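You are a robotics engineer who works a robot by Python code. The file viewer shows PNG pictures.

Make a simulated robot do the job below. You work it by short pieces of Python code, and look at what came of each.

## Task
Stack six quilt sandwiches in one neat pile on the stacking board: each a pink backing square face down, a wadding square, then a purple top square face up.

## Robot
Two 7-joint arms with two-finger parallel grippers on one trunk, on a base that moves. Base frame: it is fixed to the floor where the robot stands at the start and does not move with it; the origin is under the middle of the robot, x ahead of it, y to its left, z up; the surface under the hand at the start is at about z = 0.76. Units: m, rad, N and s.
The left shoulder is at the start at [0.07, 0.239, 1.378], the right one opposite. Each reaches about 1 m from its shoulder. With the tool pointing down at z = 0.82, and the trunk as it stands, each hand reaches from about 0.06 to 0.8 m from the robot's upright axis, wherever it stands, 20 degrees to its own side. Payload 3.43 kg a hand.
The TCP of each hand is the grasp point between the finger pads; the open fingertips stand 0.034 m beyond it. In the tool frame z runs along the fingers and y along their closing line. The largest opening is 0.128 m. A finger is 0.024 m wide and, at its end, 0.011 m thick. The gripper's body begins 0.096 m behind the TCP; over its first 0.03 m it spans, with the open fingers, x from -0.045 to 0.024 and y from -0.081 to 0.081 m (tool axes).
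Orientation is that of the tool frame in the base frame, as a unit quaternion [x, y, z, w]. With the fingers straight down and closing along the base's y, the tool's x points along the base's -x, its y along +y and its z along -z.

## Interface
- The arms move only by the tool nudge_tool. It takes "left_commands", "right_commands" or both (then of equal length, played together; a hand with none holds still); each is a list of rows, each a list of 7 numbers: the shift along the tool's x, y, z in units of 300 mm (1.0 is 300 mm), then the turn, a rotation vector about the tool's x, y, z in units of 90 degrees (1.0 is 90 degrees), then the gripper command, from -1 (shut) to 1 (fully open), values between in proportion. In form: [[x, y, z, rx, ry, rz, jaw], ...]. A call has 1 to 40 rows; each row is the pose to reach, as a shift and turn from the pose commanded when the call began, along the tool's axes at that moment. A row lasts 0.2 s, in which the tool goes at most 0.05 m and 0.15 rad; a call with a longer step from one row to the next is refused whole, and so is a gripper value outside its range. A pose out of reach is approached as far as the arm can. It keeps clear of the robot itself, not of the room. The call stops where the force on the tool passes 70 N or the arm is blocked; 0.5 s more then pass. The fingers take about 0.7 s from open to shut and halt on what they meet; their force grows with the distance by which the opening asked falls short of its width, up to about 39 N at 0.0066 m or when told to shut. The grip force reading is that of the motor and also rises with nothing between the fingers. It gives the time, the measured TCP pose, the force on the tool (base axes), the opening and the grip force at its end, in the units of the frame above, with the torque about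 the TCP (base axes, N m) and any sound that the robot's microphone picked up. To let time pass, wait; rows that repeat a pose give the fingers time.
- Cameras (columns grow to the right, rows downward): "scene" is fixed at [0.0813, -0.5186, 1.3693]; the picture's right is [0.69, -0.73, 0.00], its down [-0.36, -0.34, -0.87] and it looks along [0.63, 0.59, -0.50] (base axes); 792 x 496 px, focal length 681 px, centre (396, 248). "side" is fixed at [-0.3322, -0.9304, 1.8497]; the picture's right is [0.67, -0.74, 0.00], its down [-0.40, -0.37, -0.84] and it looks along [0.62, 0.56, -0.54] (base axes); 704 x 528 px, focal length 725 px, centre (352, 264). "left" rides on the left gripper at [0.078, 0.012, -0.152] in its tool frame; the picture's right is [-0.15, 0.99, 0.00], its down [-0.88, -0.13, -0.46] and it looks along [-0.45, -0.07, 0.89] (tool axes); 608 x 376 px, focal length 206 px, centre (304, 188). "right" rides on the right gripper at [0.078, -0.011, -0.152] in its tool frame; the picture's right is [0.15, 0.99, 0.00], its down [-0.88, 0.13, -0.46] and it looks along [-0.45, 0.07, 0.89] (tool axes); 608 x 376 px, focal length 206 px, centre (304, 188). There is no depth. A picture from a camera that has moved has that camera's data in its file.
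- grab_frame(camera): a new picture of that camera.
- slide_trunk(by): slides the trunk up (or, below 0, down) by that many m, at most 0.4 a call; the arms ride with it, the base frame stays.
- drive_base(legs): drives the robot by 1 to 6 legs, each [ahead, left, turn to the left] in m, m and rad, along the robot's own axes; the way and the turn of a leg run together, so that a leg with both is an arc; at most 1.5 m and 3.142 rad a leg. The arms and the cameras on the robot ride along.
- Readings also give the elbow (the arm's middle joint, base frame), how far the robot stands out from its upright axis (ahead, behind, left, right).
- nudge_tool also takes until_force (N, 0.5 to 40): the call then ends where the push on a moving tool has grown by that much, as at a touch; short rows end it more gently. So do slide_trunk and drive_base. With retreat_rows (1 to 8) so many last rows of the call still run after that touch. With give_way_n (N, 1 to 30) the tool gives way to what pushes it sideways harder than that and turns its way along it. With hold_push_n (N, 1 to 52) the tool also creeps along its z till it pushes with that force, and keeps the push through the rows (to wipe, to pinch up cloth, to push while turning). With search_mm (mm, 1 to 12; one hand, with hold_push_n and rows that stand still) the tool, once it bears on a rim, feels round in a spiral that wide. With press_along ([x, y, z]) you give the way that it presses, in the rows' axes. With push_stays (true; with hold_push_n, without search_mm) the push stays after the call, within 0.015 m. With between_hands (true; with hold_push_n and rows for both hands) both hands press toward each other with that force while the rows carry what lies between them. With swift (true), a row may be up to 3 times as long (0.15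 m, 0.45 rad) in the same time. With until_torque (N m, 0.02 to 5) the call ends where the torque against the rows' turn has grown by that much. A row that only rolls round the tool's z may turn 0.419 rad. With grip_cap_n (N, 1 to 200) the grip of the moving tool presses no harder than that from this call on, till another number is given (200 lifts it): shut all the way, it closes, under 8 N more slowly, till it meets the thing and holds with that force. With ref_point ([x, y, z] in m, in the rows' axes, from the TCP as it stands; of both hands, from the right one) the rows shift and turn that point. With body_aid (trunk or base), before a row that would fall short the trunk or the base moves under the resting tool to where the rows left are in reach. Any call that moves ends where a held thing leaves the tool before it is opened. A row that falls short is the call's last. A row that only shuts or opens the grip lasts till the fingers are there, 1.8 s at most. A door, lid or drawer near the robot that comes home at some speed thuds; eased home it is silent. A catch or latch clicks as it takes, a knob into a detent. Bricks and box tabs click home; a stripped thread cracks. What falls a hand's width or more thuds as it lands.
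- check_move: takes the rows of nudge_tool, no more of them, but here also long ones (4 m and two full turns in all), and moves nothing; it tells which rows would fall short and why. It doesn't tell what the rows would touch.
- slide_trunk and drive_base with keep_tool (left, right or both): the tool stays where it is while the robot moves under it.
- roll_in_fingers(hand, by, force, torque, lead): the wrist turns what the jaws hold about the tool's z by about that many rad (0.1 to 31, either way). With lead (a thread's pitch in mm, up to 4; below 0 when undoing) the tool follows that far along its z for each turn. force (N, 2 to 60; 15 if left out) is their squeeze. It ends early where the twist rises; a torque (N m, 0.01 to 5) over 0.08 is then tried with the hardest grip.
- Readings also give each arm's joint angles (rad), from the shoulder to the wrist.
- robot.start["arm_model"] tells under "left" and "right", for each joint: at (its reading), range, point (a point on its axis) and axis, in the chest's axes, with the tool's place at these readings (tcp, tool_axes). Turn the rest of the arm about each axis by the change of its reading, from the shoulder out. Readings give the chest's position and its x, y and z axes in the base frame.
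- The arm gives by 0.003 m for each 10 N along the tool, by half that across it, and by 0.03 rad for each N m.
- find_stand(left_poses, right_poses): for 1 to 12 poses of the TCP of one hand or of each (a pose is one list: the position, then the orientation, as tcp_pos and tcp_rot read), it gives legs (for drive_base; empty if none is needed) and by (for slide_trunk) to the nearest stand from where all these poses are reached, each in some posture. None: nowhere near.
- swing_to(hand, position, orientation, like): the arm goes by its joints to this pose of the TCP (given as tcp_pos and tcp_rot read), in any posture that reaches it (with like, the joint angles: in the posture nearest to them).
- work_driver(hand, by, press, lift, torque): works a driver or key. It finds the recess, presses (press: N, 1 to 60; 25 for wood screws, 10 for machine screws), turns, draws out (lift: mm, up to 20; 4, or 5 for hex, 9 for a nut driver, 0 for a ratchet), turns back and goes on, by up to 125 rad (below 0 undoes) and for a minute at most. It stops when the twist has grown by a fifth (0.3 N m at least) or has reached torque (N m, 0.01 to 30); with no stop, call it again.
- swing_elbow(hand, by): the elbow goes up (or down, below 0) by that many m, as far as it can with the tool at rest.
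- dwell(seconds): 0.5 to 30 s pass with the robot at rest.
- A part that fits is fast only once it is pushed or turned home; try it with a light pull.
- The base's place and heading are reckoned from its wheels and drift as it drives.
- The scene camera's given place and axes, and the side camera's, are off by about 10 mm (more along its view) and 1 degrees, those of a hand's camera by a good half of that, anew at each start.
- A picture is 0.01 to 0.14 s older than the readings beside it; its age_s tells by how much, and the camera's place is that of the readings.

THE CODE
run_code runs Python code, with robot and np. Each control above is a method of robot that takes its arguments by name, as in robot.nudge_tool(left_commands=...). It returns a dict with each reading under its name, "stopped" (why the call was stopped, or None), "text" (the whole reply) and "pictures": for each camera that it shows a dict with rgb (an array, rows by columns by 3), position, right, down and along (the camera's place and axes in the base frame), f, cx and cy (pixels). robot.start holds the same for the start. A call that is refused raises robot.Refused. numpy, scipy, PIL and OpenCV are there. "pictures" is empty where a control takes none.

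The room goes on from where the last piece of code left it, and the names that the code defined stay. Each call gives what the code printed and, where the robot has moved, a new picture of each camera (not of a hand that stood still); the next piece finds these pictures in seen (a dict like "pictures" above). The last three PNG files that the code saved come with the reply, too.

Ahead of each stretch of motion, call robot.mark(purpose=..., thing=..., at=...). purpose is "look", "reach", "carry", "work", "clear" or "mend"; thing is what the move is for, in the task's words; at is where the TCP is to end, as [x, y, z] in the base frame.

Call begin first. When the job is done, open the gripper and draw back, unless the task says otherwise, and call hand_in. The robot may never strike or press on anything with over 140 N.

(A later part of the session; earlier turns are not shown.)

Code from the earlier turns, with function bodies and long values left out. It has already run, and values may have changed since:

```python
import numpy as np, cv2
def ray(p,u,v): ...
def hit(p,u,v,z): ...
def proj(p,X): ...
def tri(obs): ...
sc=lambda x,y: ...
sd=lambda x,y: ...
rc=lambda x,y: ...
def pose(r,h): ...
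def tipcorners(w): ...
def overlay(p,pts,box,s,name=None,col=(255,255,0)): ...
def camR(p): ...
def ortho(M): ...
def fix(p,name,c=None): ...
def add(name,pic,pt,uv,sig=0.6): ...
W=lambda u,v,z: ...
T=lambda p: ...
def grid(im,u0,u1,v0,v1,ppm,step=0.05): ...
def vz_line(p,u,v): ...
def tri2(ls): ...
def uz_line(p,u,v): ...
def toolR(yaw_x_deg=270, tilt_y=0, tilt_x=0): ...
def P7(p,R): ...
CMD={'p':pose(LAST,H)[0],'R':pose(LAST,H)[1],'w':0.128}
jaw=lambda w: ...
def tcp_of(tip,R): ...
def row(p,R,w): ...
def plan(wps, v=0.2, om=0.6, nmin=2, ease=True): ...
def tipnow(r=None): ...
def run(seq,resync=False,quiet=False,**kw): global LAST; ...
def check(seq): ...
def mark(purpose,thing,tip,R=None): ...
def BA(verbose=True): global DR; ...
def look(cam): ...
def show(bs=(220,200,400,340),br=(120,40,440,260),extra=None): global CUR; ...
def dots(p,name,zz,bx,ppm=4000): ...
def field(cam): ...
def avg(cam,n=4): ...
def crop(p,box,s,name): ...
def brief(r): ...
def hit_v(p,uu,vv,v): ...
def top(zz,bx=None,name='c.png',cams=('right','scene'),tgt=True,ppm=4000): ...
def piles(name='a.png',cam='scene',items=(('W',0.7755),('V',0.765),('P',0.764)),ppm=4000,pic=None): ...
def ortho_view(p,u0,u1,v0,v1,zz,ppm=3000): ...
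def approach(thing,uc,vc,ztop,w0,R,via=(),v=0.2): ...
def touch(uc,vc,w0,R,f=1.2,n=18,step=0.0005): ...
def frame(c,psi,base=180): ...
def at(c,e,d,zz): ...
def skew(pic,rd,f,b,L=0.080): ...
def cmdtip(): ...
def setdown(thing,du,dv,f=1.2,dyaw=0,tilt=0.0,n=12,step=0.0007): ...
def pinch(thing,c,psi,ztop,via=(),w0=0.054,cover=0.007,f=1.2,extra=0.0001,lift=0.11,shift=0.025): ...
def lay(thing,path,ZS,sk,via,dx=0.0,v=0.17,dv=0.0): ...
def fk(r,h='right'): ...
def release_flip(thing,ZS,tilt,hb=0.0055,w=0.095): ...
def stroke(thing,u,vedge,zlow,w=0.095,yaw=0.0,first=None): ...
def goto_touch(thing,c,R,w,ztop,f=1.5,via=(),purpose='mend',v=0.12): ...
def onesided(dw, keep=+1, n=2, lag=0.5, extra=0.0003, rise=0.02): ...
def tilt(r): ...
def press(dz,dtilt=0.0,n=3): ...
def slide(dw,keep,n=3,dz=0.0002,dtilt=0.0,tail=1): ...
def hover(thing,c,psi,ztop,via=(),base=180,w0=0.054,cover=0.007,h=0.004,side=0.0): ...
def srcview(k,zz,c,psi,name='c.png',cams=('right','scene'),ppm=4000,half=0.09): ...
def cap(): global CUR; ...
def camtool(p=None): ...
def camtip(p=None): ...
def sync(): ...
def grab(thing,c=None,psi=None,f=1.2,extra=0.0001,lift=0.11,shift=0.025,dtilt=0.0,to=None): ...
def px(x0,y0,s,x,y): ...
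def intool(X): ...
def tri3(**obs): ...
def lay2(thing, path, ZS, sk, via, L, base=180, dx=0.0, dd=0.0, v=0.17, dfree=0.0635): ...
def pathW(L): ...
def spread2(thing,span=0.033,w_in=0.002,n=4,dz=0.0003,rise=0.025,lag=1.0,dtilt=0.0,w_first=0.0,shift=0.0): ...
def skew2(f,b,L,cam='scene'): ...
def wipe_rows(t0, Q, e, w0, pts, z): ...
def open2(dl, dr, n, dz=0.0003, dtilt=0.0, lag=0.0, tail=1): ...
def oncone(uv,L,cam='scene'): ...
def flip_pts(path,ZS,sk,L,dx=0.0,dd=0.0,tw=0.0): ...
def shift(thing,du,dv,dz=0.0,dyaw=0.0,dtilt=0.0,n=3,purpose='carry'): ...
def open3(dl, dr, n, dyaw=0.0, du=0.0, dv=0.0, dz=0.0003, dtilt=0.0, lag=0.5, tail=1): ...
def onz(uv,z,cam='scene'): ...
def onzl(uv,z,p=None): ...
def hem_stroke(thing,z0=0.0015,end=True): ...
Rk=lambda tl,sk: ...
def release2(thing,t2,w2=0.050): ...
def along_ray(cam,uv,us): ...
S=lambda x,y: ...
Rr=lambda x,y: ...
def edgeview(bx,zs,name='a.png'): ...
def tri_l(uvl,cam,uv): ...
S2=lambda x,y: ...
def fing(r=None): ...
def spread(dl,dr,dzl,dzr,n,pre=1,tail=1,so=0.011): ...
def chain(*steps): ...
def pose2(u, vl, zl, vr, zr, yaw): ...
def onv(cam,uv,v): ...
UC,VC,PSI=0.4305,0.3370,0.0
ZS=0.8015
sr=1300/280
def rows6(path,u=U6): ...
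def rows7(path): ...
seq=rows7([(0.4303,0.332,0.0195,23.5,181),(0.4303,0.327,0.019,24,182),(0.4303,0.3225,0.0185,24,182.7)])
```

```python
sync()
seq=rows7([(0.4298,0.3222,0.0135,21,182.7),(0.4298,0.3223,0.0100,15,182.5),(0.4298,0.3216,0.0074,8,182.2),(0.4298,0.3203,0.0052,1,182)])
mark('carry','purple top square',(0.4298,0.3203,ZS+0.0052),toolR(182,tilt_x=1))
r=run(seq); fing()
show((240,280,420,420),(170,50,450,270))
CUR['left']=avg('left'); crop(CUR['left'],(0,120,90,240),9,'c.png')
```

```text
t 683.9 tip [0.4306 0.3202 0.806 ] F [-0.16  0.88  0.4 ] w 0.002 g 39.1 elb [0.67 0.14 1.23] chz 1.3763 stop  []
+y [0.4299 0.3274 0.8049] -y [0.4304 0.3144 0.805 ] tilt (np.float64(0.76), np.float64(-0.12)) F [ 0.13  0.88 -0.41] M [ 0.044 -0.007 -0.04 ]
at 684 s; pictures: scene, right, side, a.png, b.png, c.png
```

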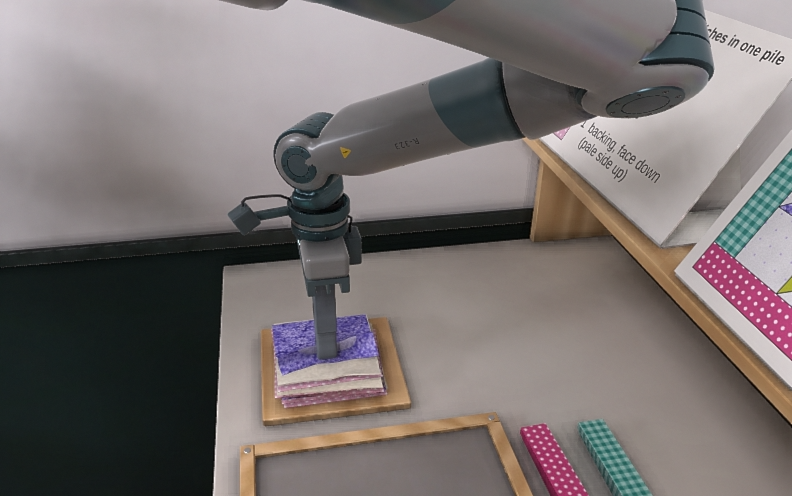

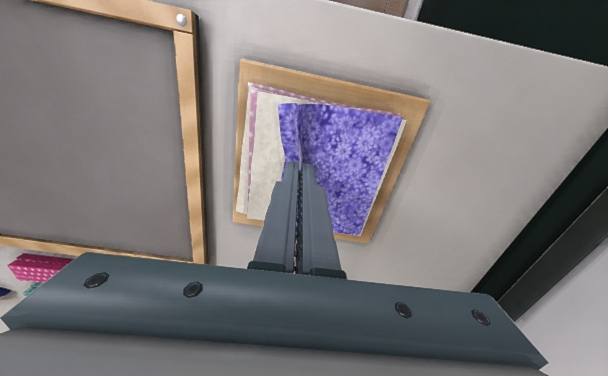

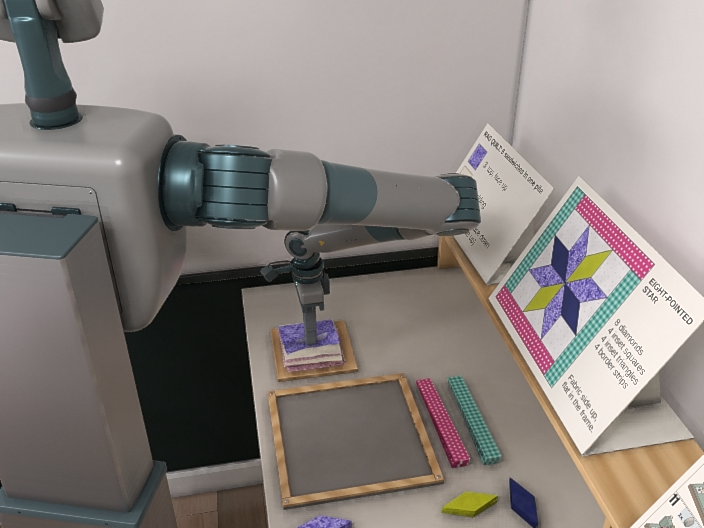

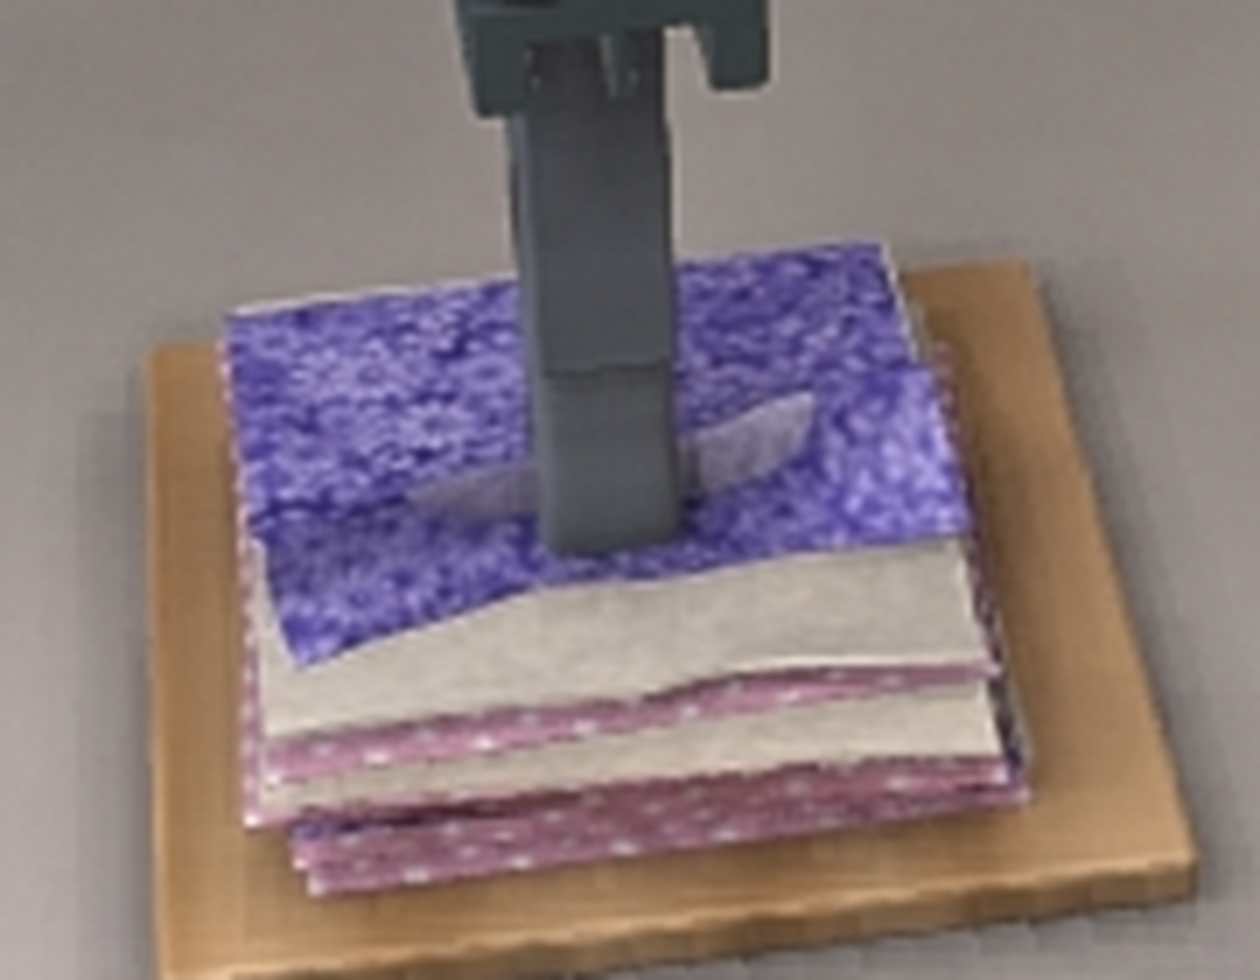

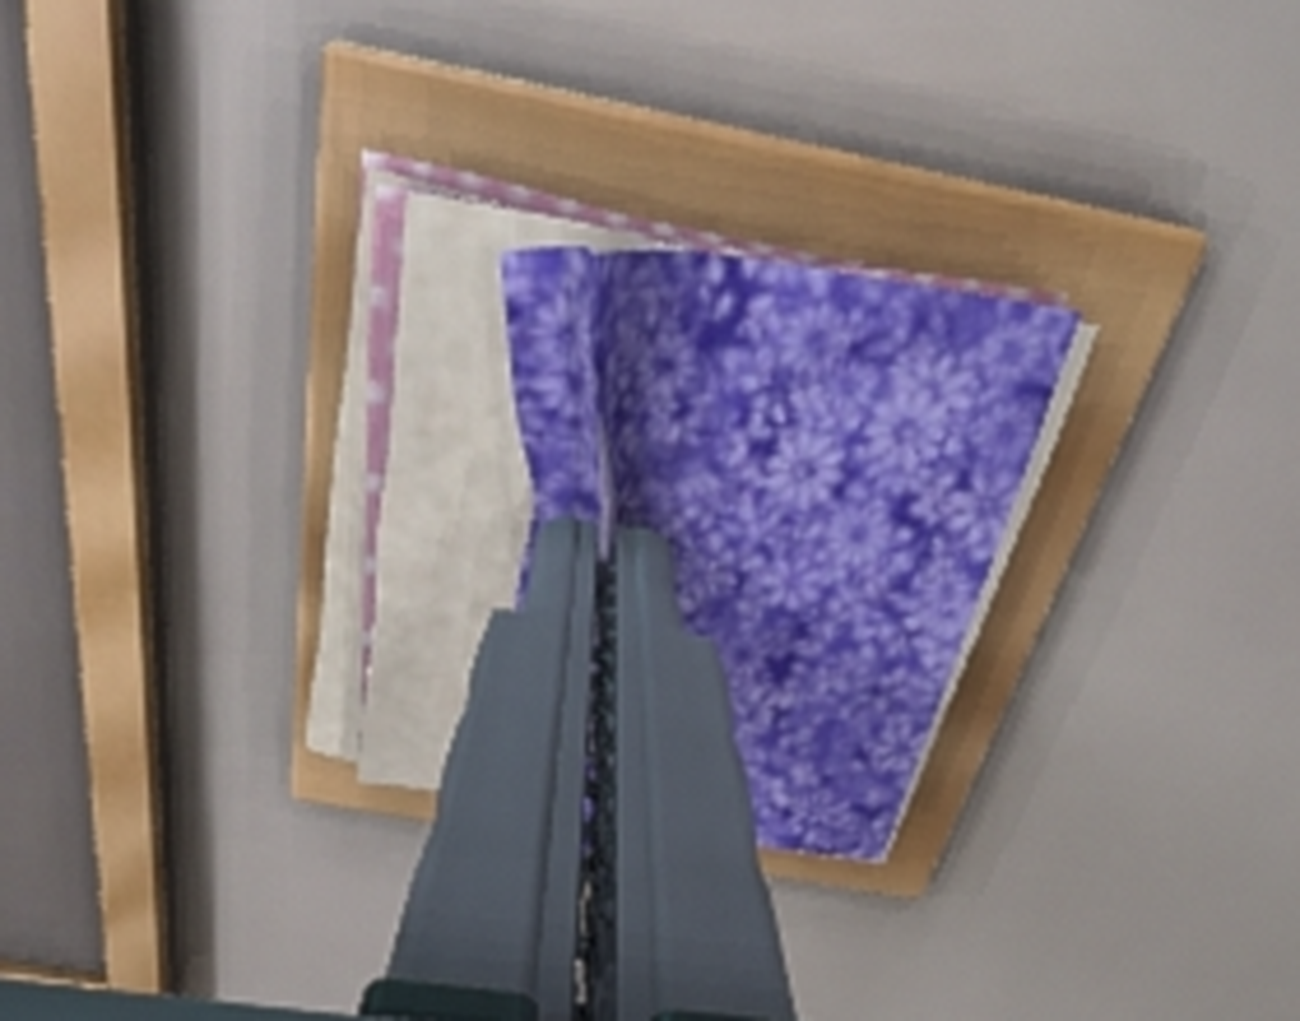

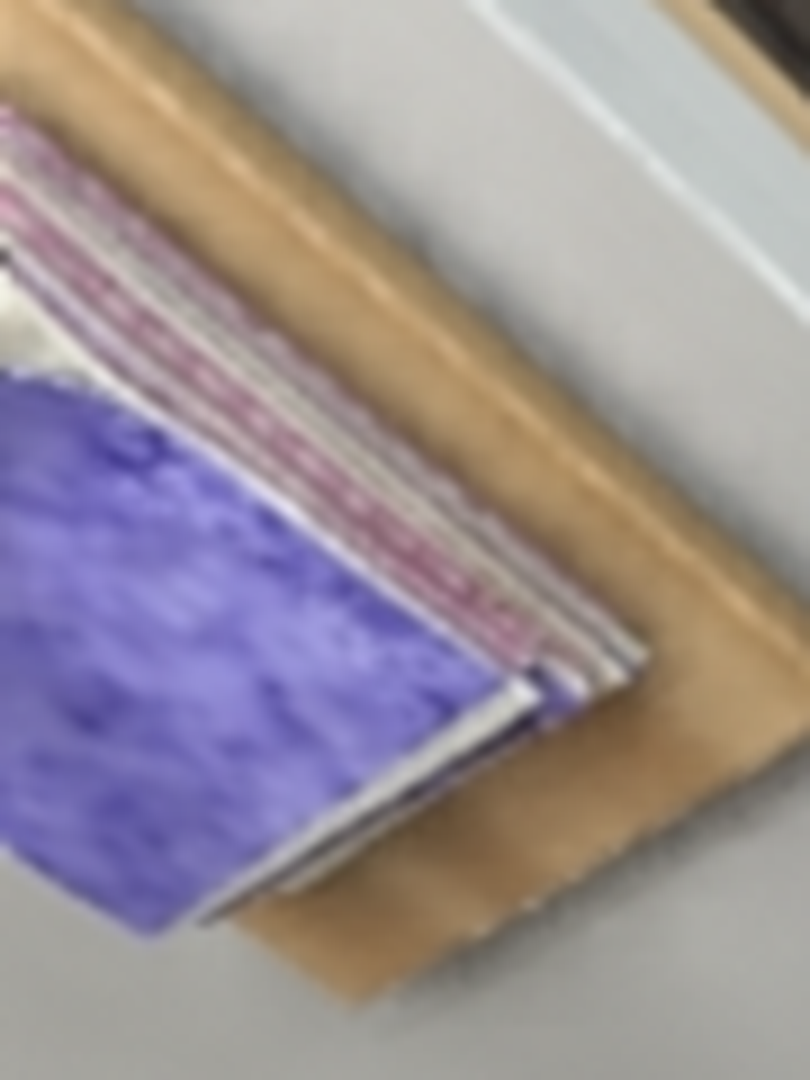

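```python
sync(); CMD['w']=0.0
r=setdown('purple top square',0,0,f=1.2,n=9); fing(); print('cmd',cmdtip().round(4))
show((240,280,420,420),(170,50,450,270)); top(0.8025,name='c.png')
```

```text
t 686.4 tip [0.4305 0.3203 0.8008] F [-0.28  1.54  0.6 ] w 0.002 g 39.5 elb [0.67 0.14 1.23] chz 1.3763 stop stopped in row 8 (right hand): the force on the tool changed by as muc []
+y [0.4302 0.3264 0.8023] -y [0.4307 0.3134 0.8025] tilt (np.float64(0.83), np.float64(0.02)) F [ 0.22  1.54 -0.62] M [ 0.03  -0.045  0.011]
cmd [0.4305 0.3203 0.8008]
at 686 s; pictures: scene, right, side, a.png, b.png, c.png
```

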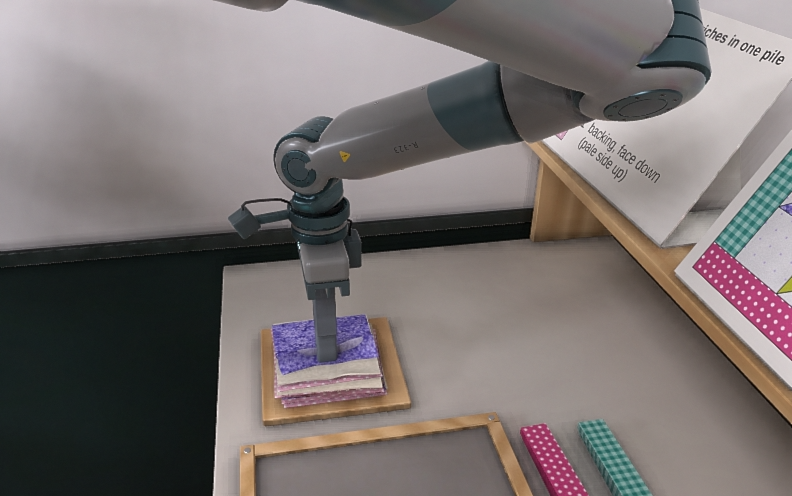

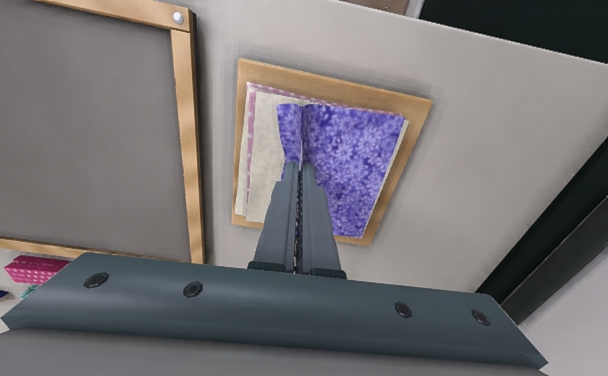

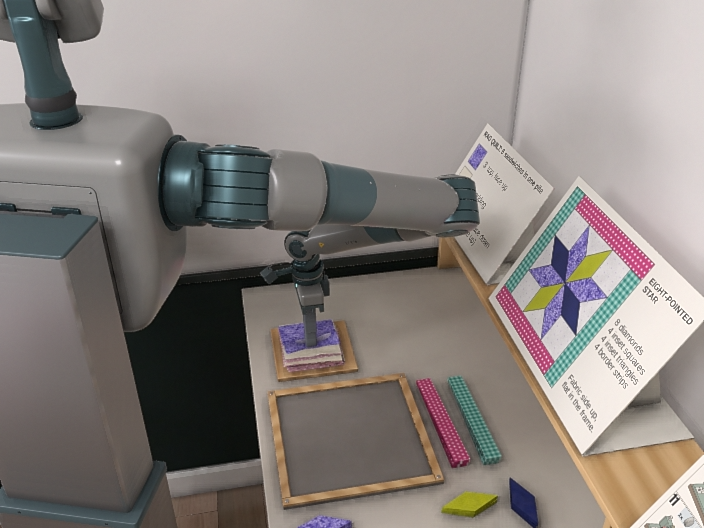

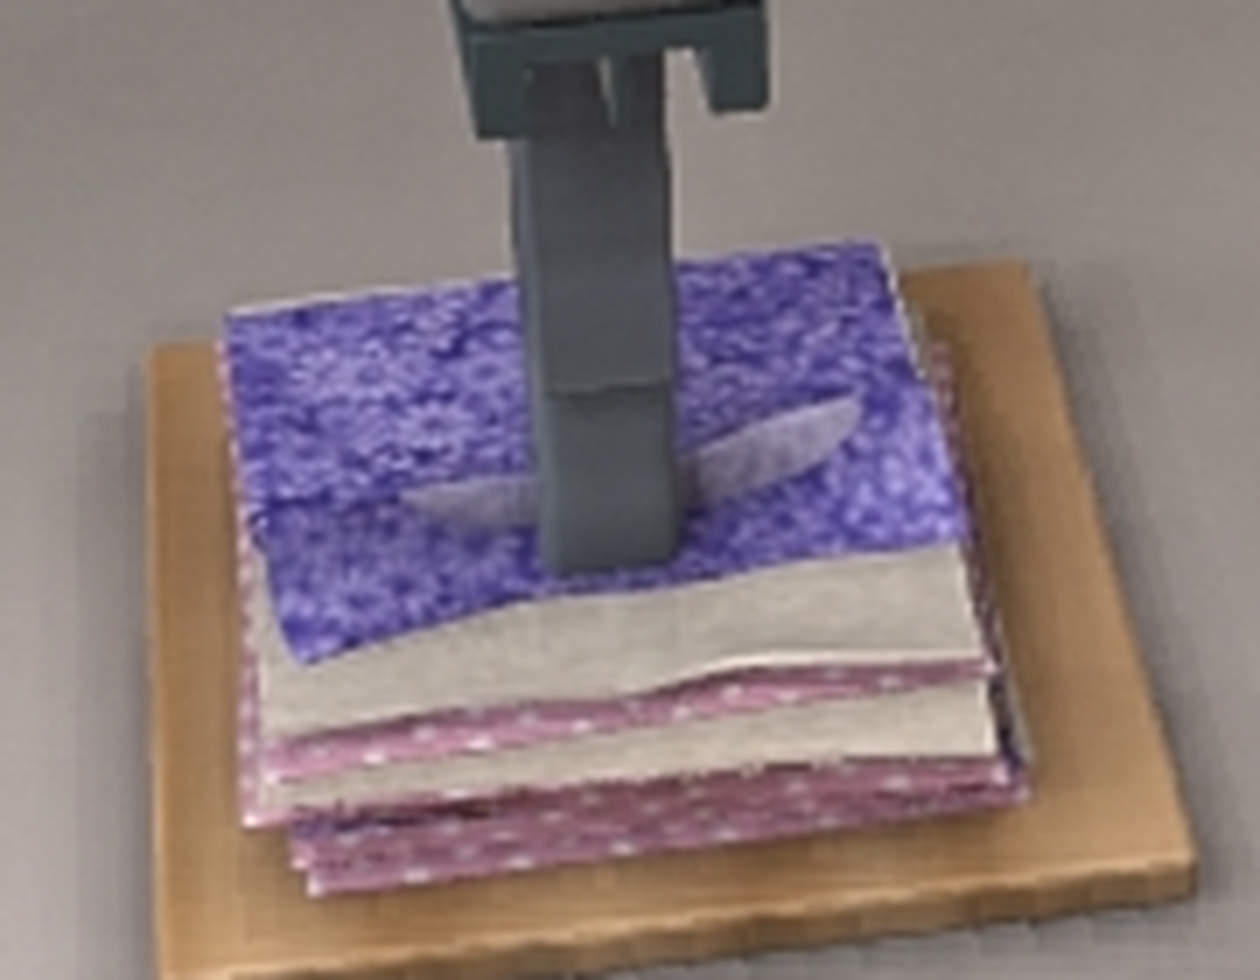

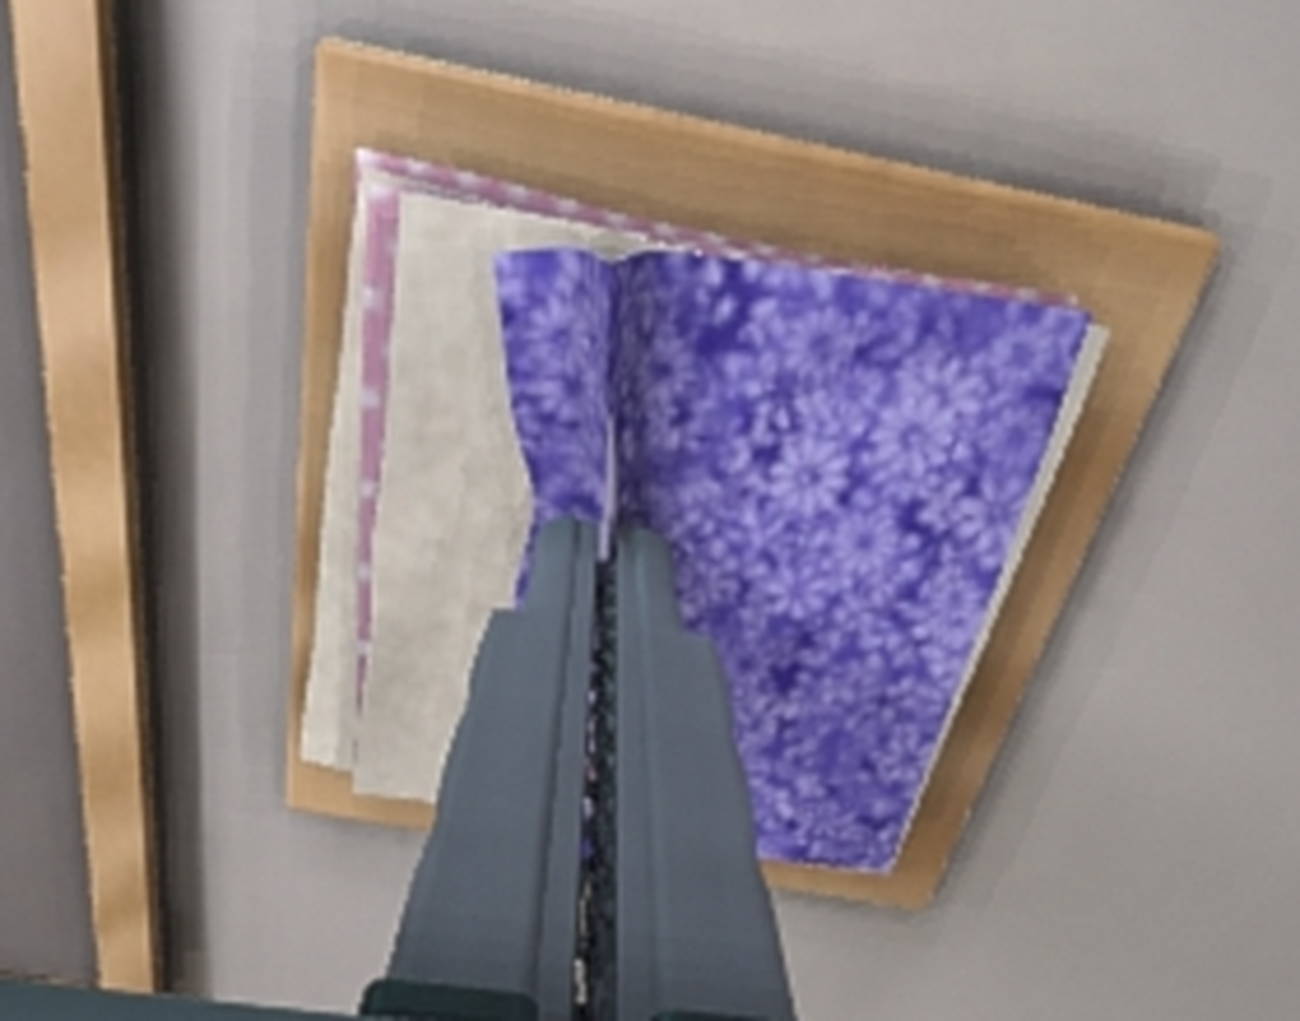

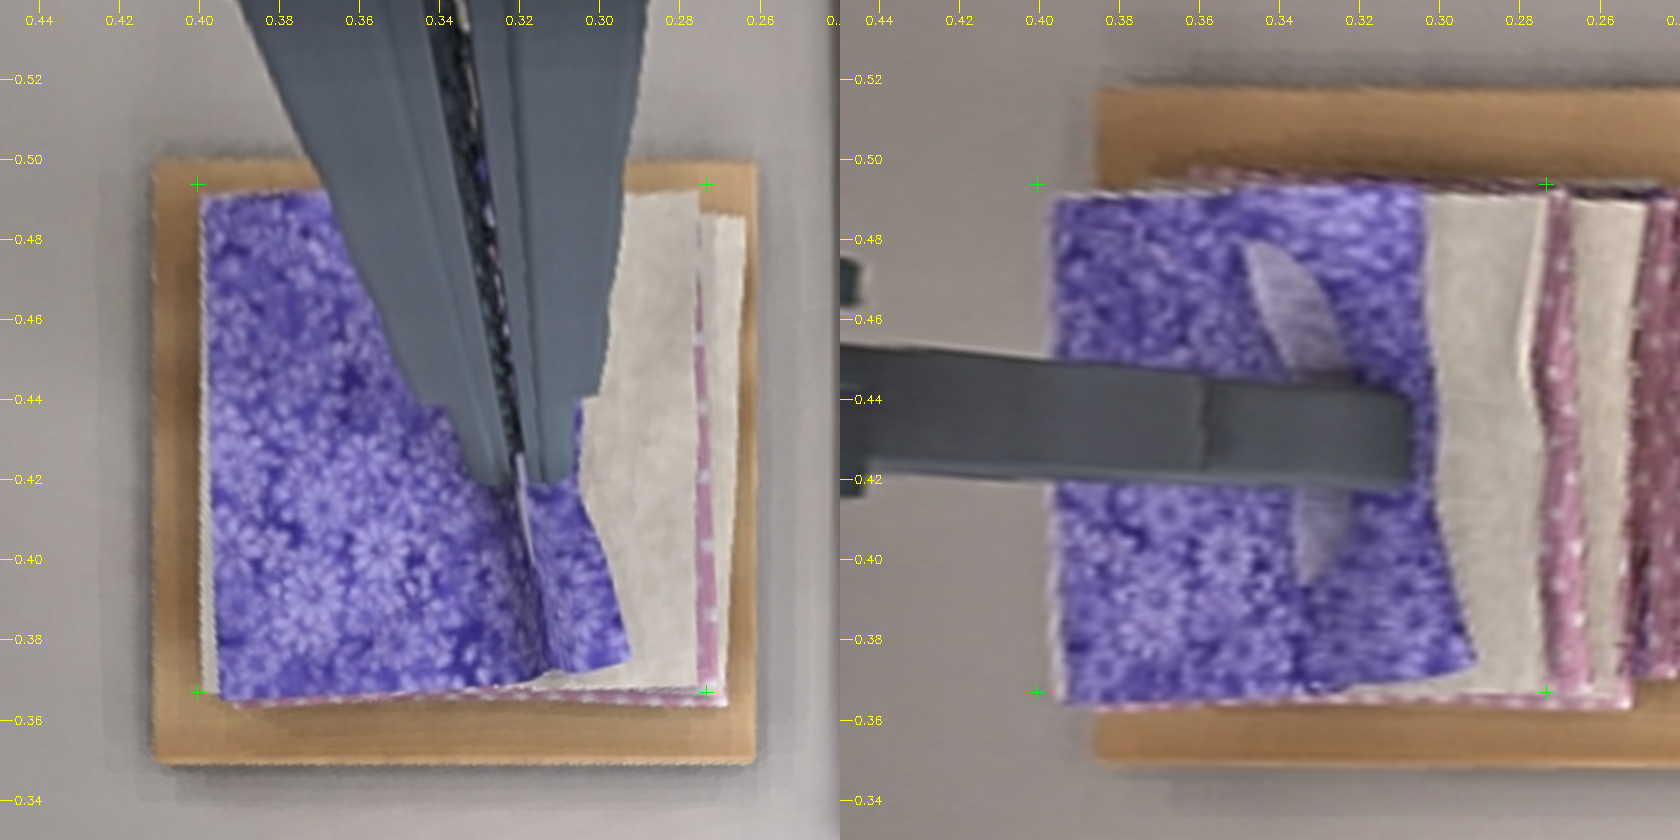

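```python
sync(); CMD['w']=0.002
seq=spread(0.0,0.016,-0.0014,-0.0020,5,pre=0,tail=1)
mark('work','purple top square',T(seq[-1][0]+0.034*seq[-1][1][:,2]),seq[-1][1])
r=run(seq); fing(); print('cmd',cmdtip().round(4))
show((240,280,420,420),(170,50,450,270)); top(0.8025,name='c.png')
```

```text
t 687.7 tip [0.4311 0.3145 0.8005] F [0.24 0.68 1.2 ] w 0.0175 g 0.0 elb [0.68 0.13 1.22] chz 1.3763 stop  []
+y [0.4294 0.3285 0.8005] -y [0.4304 0.3    0.7998] tilt (np.float64(-1.23), np.float64(0.1)) F [-0.27  0.7  -1.18] M [-0.039  0.015 -0.01 ]
cmd [0.4307 0.3119 0.8007]
at 688 s; pictures: scene, right, side, a.png, b.png, c.png
```

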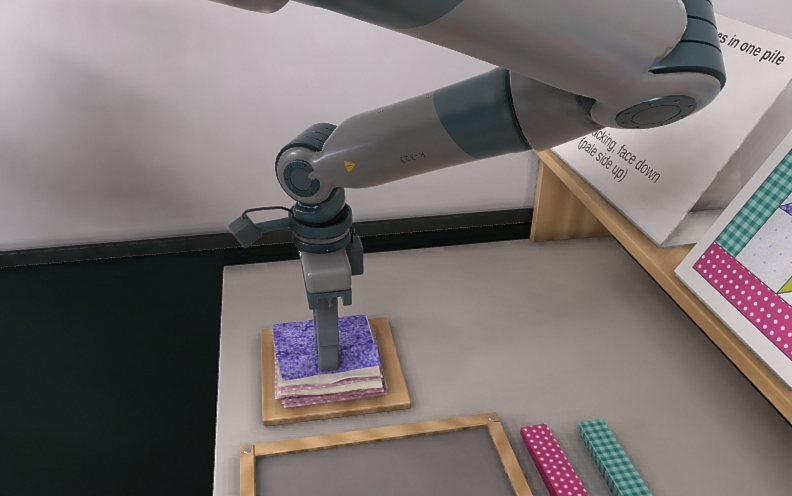

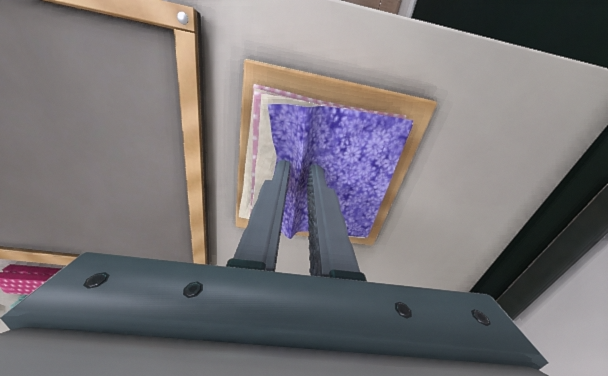

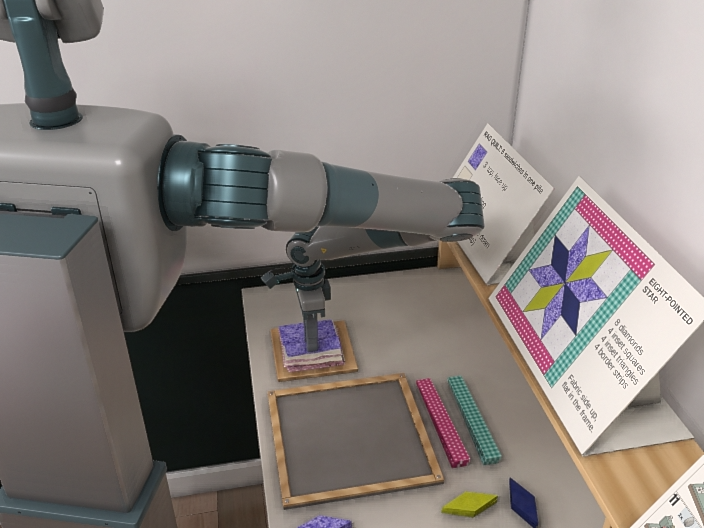

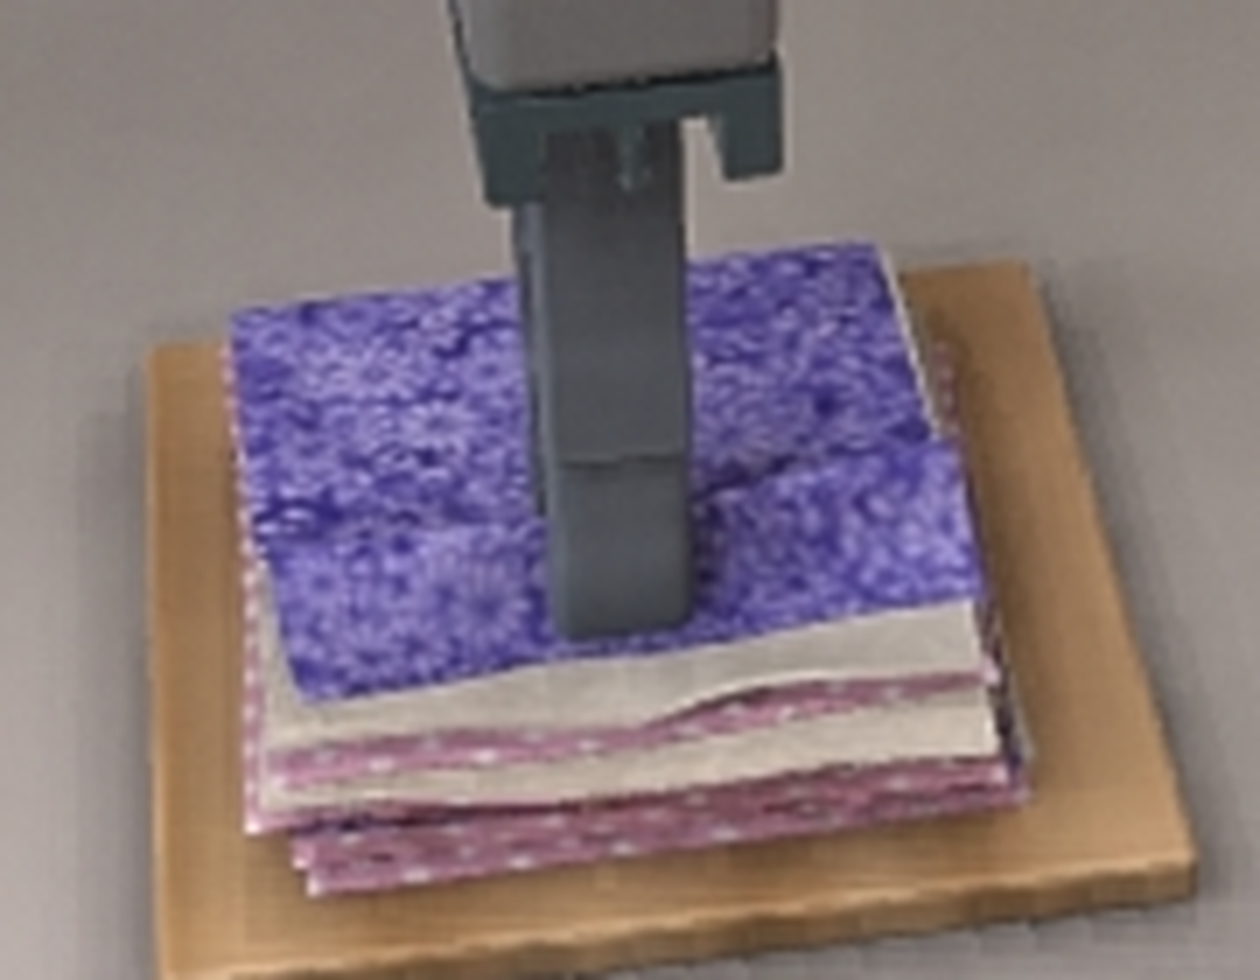

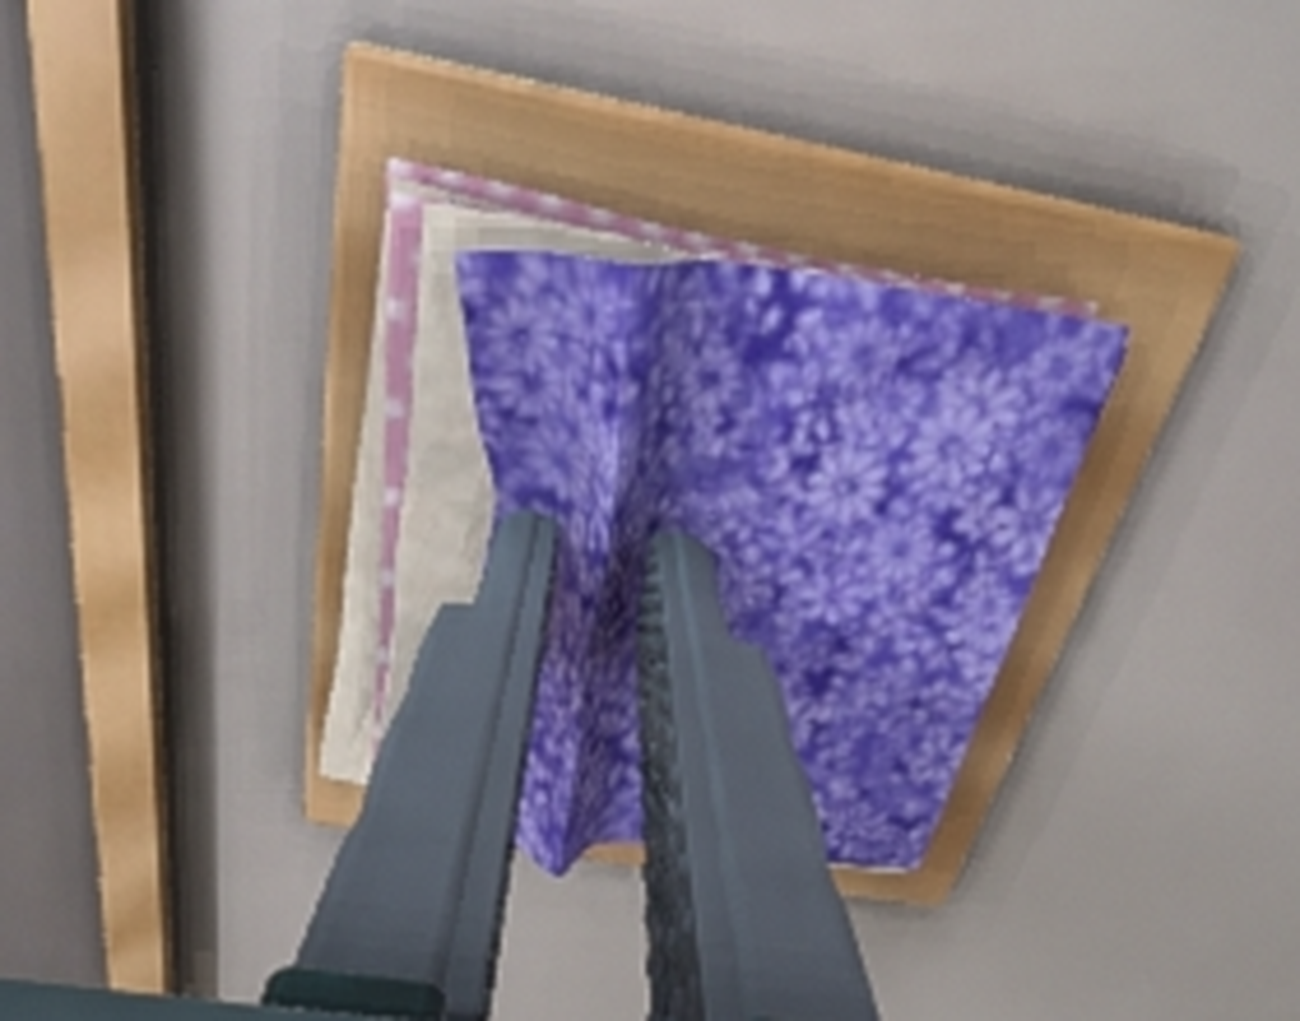

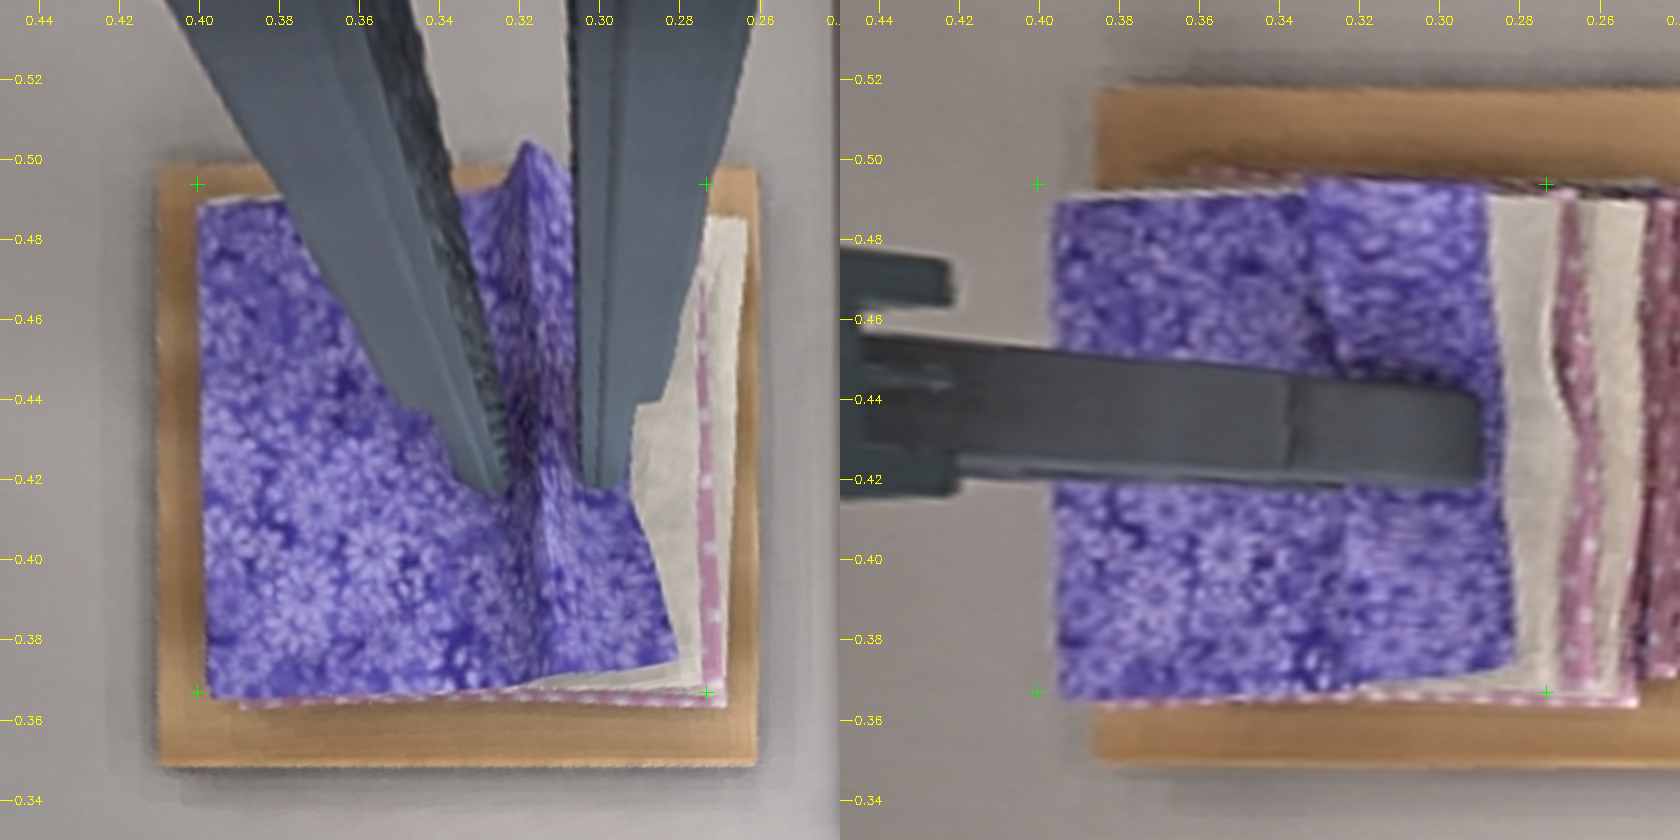

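```python
seq=spread(-0.0008,0.0178,-0.0006,-0.0003,5,pre=0,tail=1)
mark('work','purple top square',T(seq[-1][0]+0.034*seq[-1][1][:,2]),seq[-1][1])
r=run(seq); fing(); print('cmd',cmdtip().round(4))
show((240,280,420,420),(170,50,450,270)); top(0.8025,name='c.png')
```

```text
t 689.1 tip [0.4293 0.3051 0.7986] F [-0.2  1.6  2.5] w 0.0351 g 0.3 elb [0.68 0.12 1.22] chz 1.3763 stop  []
+y [0.4296 0.327  0.8   ] -y [0.4313 0.281  0.7995] tilt (np.float64(-0.66), np.float64(-0.2)) F [ 0.15  1.64 -2.48] M [-0.1   -0.004 -0.02 ]
cmd [0.431  0.3026 0.8002]
at 689 s; pictures: scene, right, side, a.png, b.png, c.png
```

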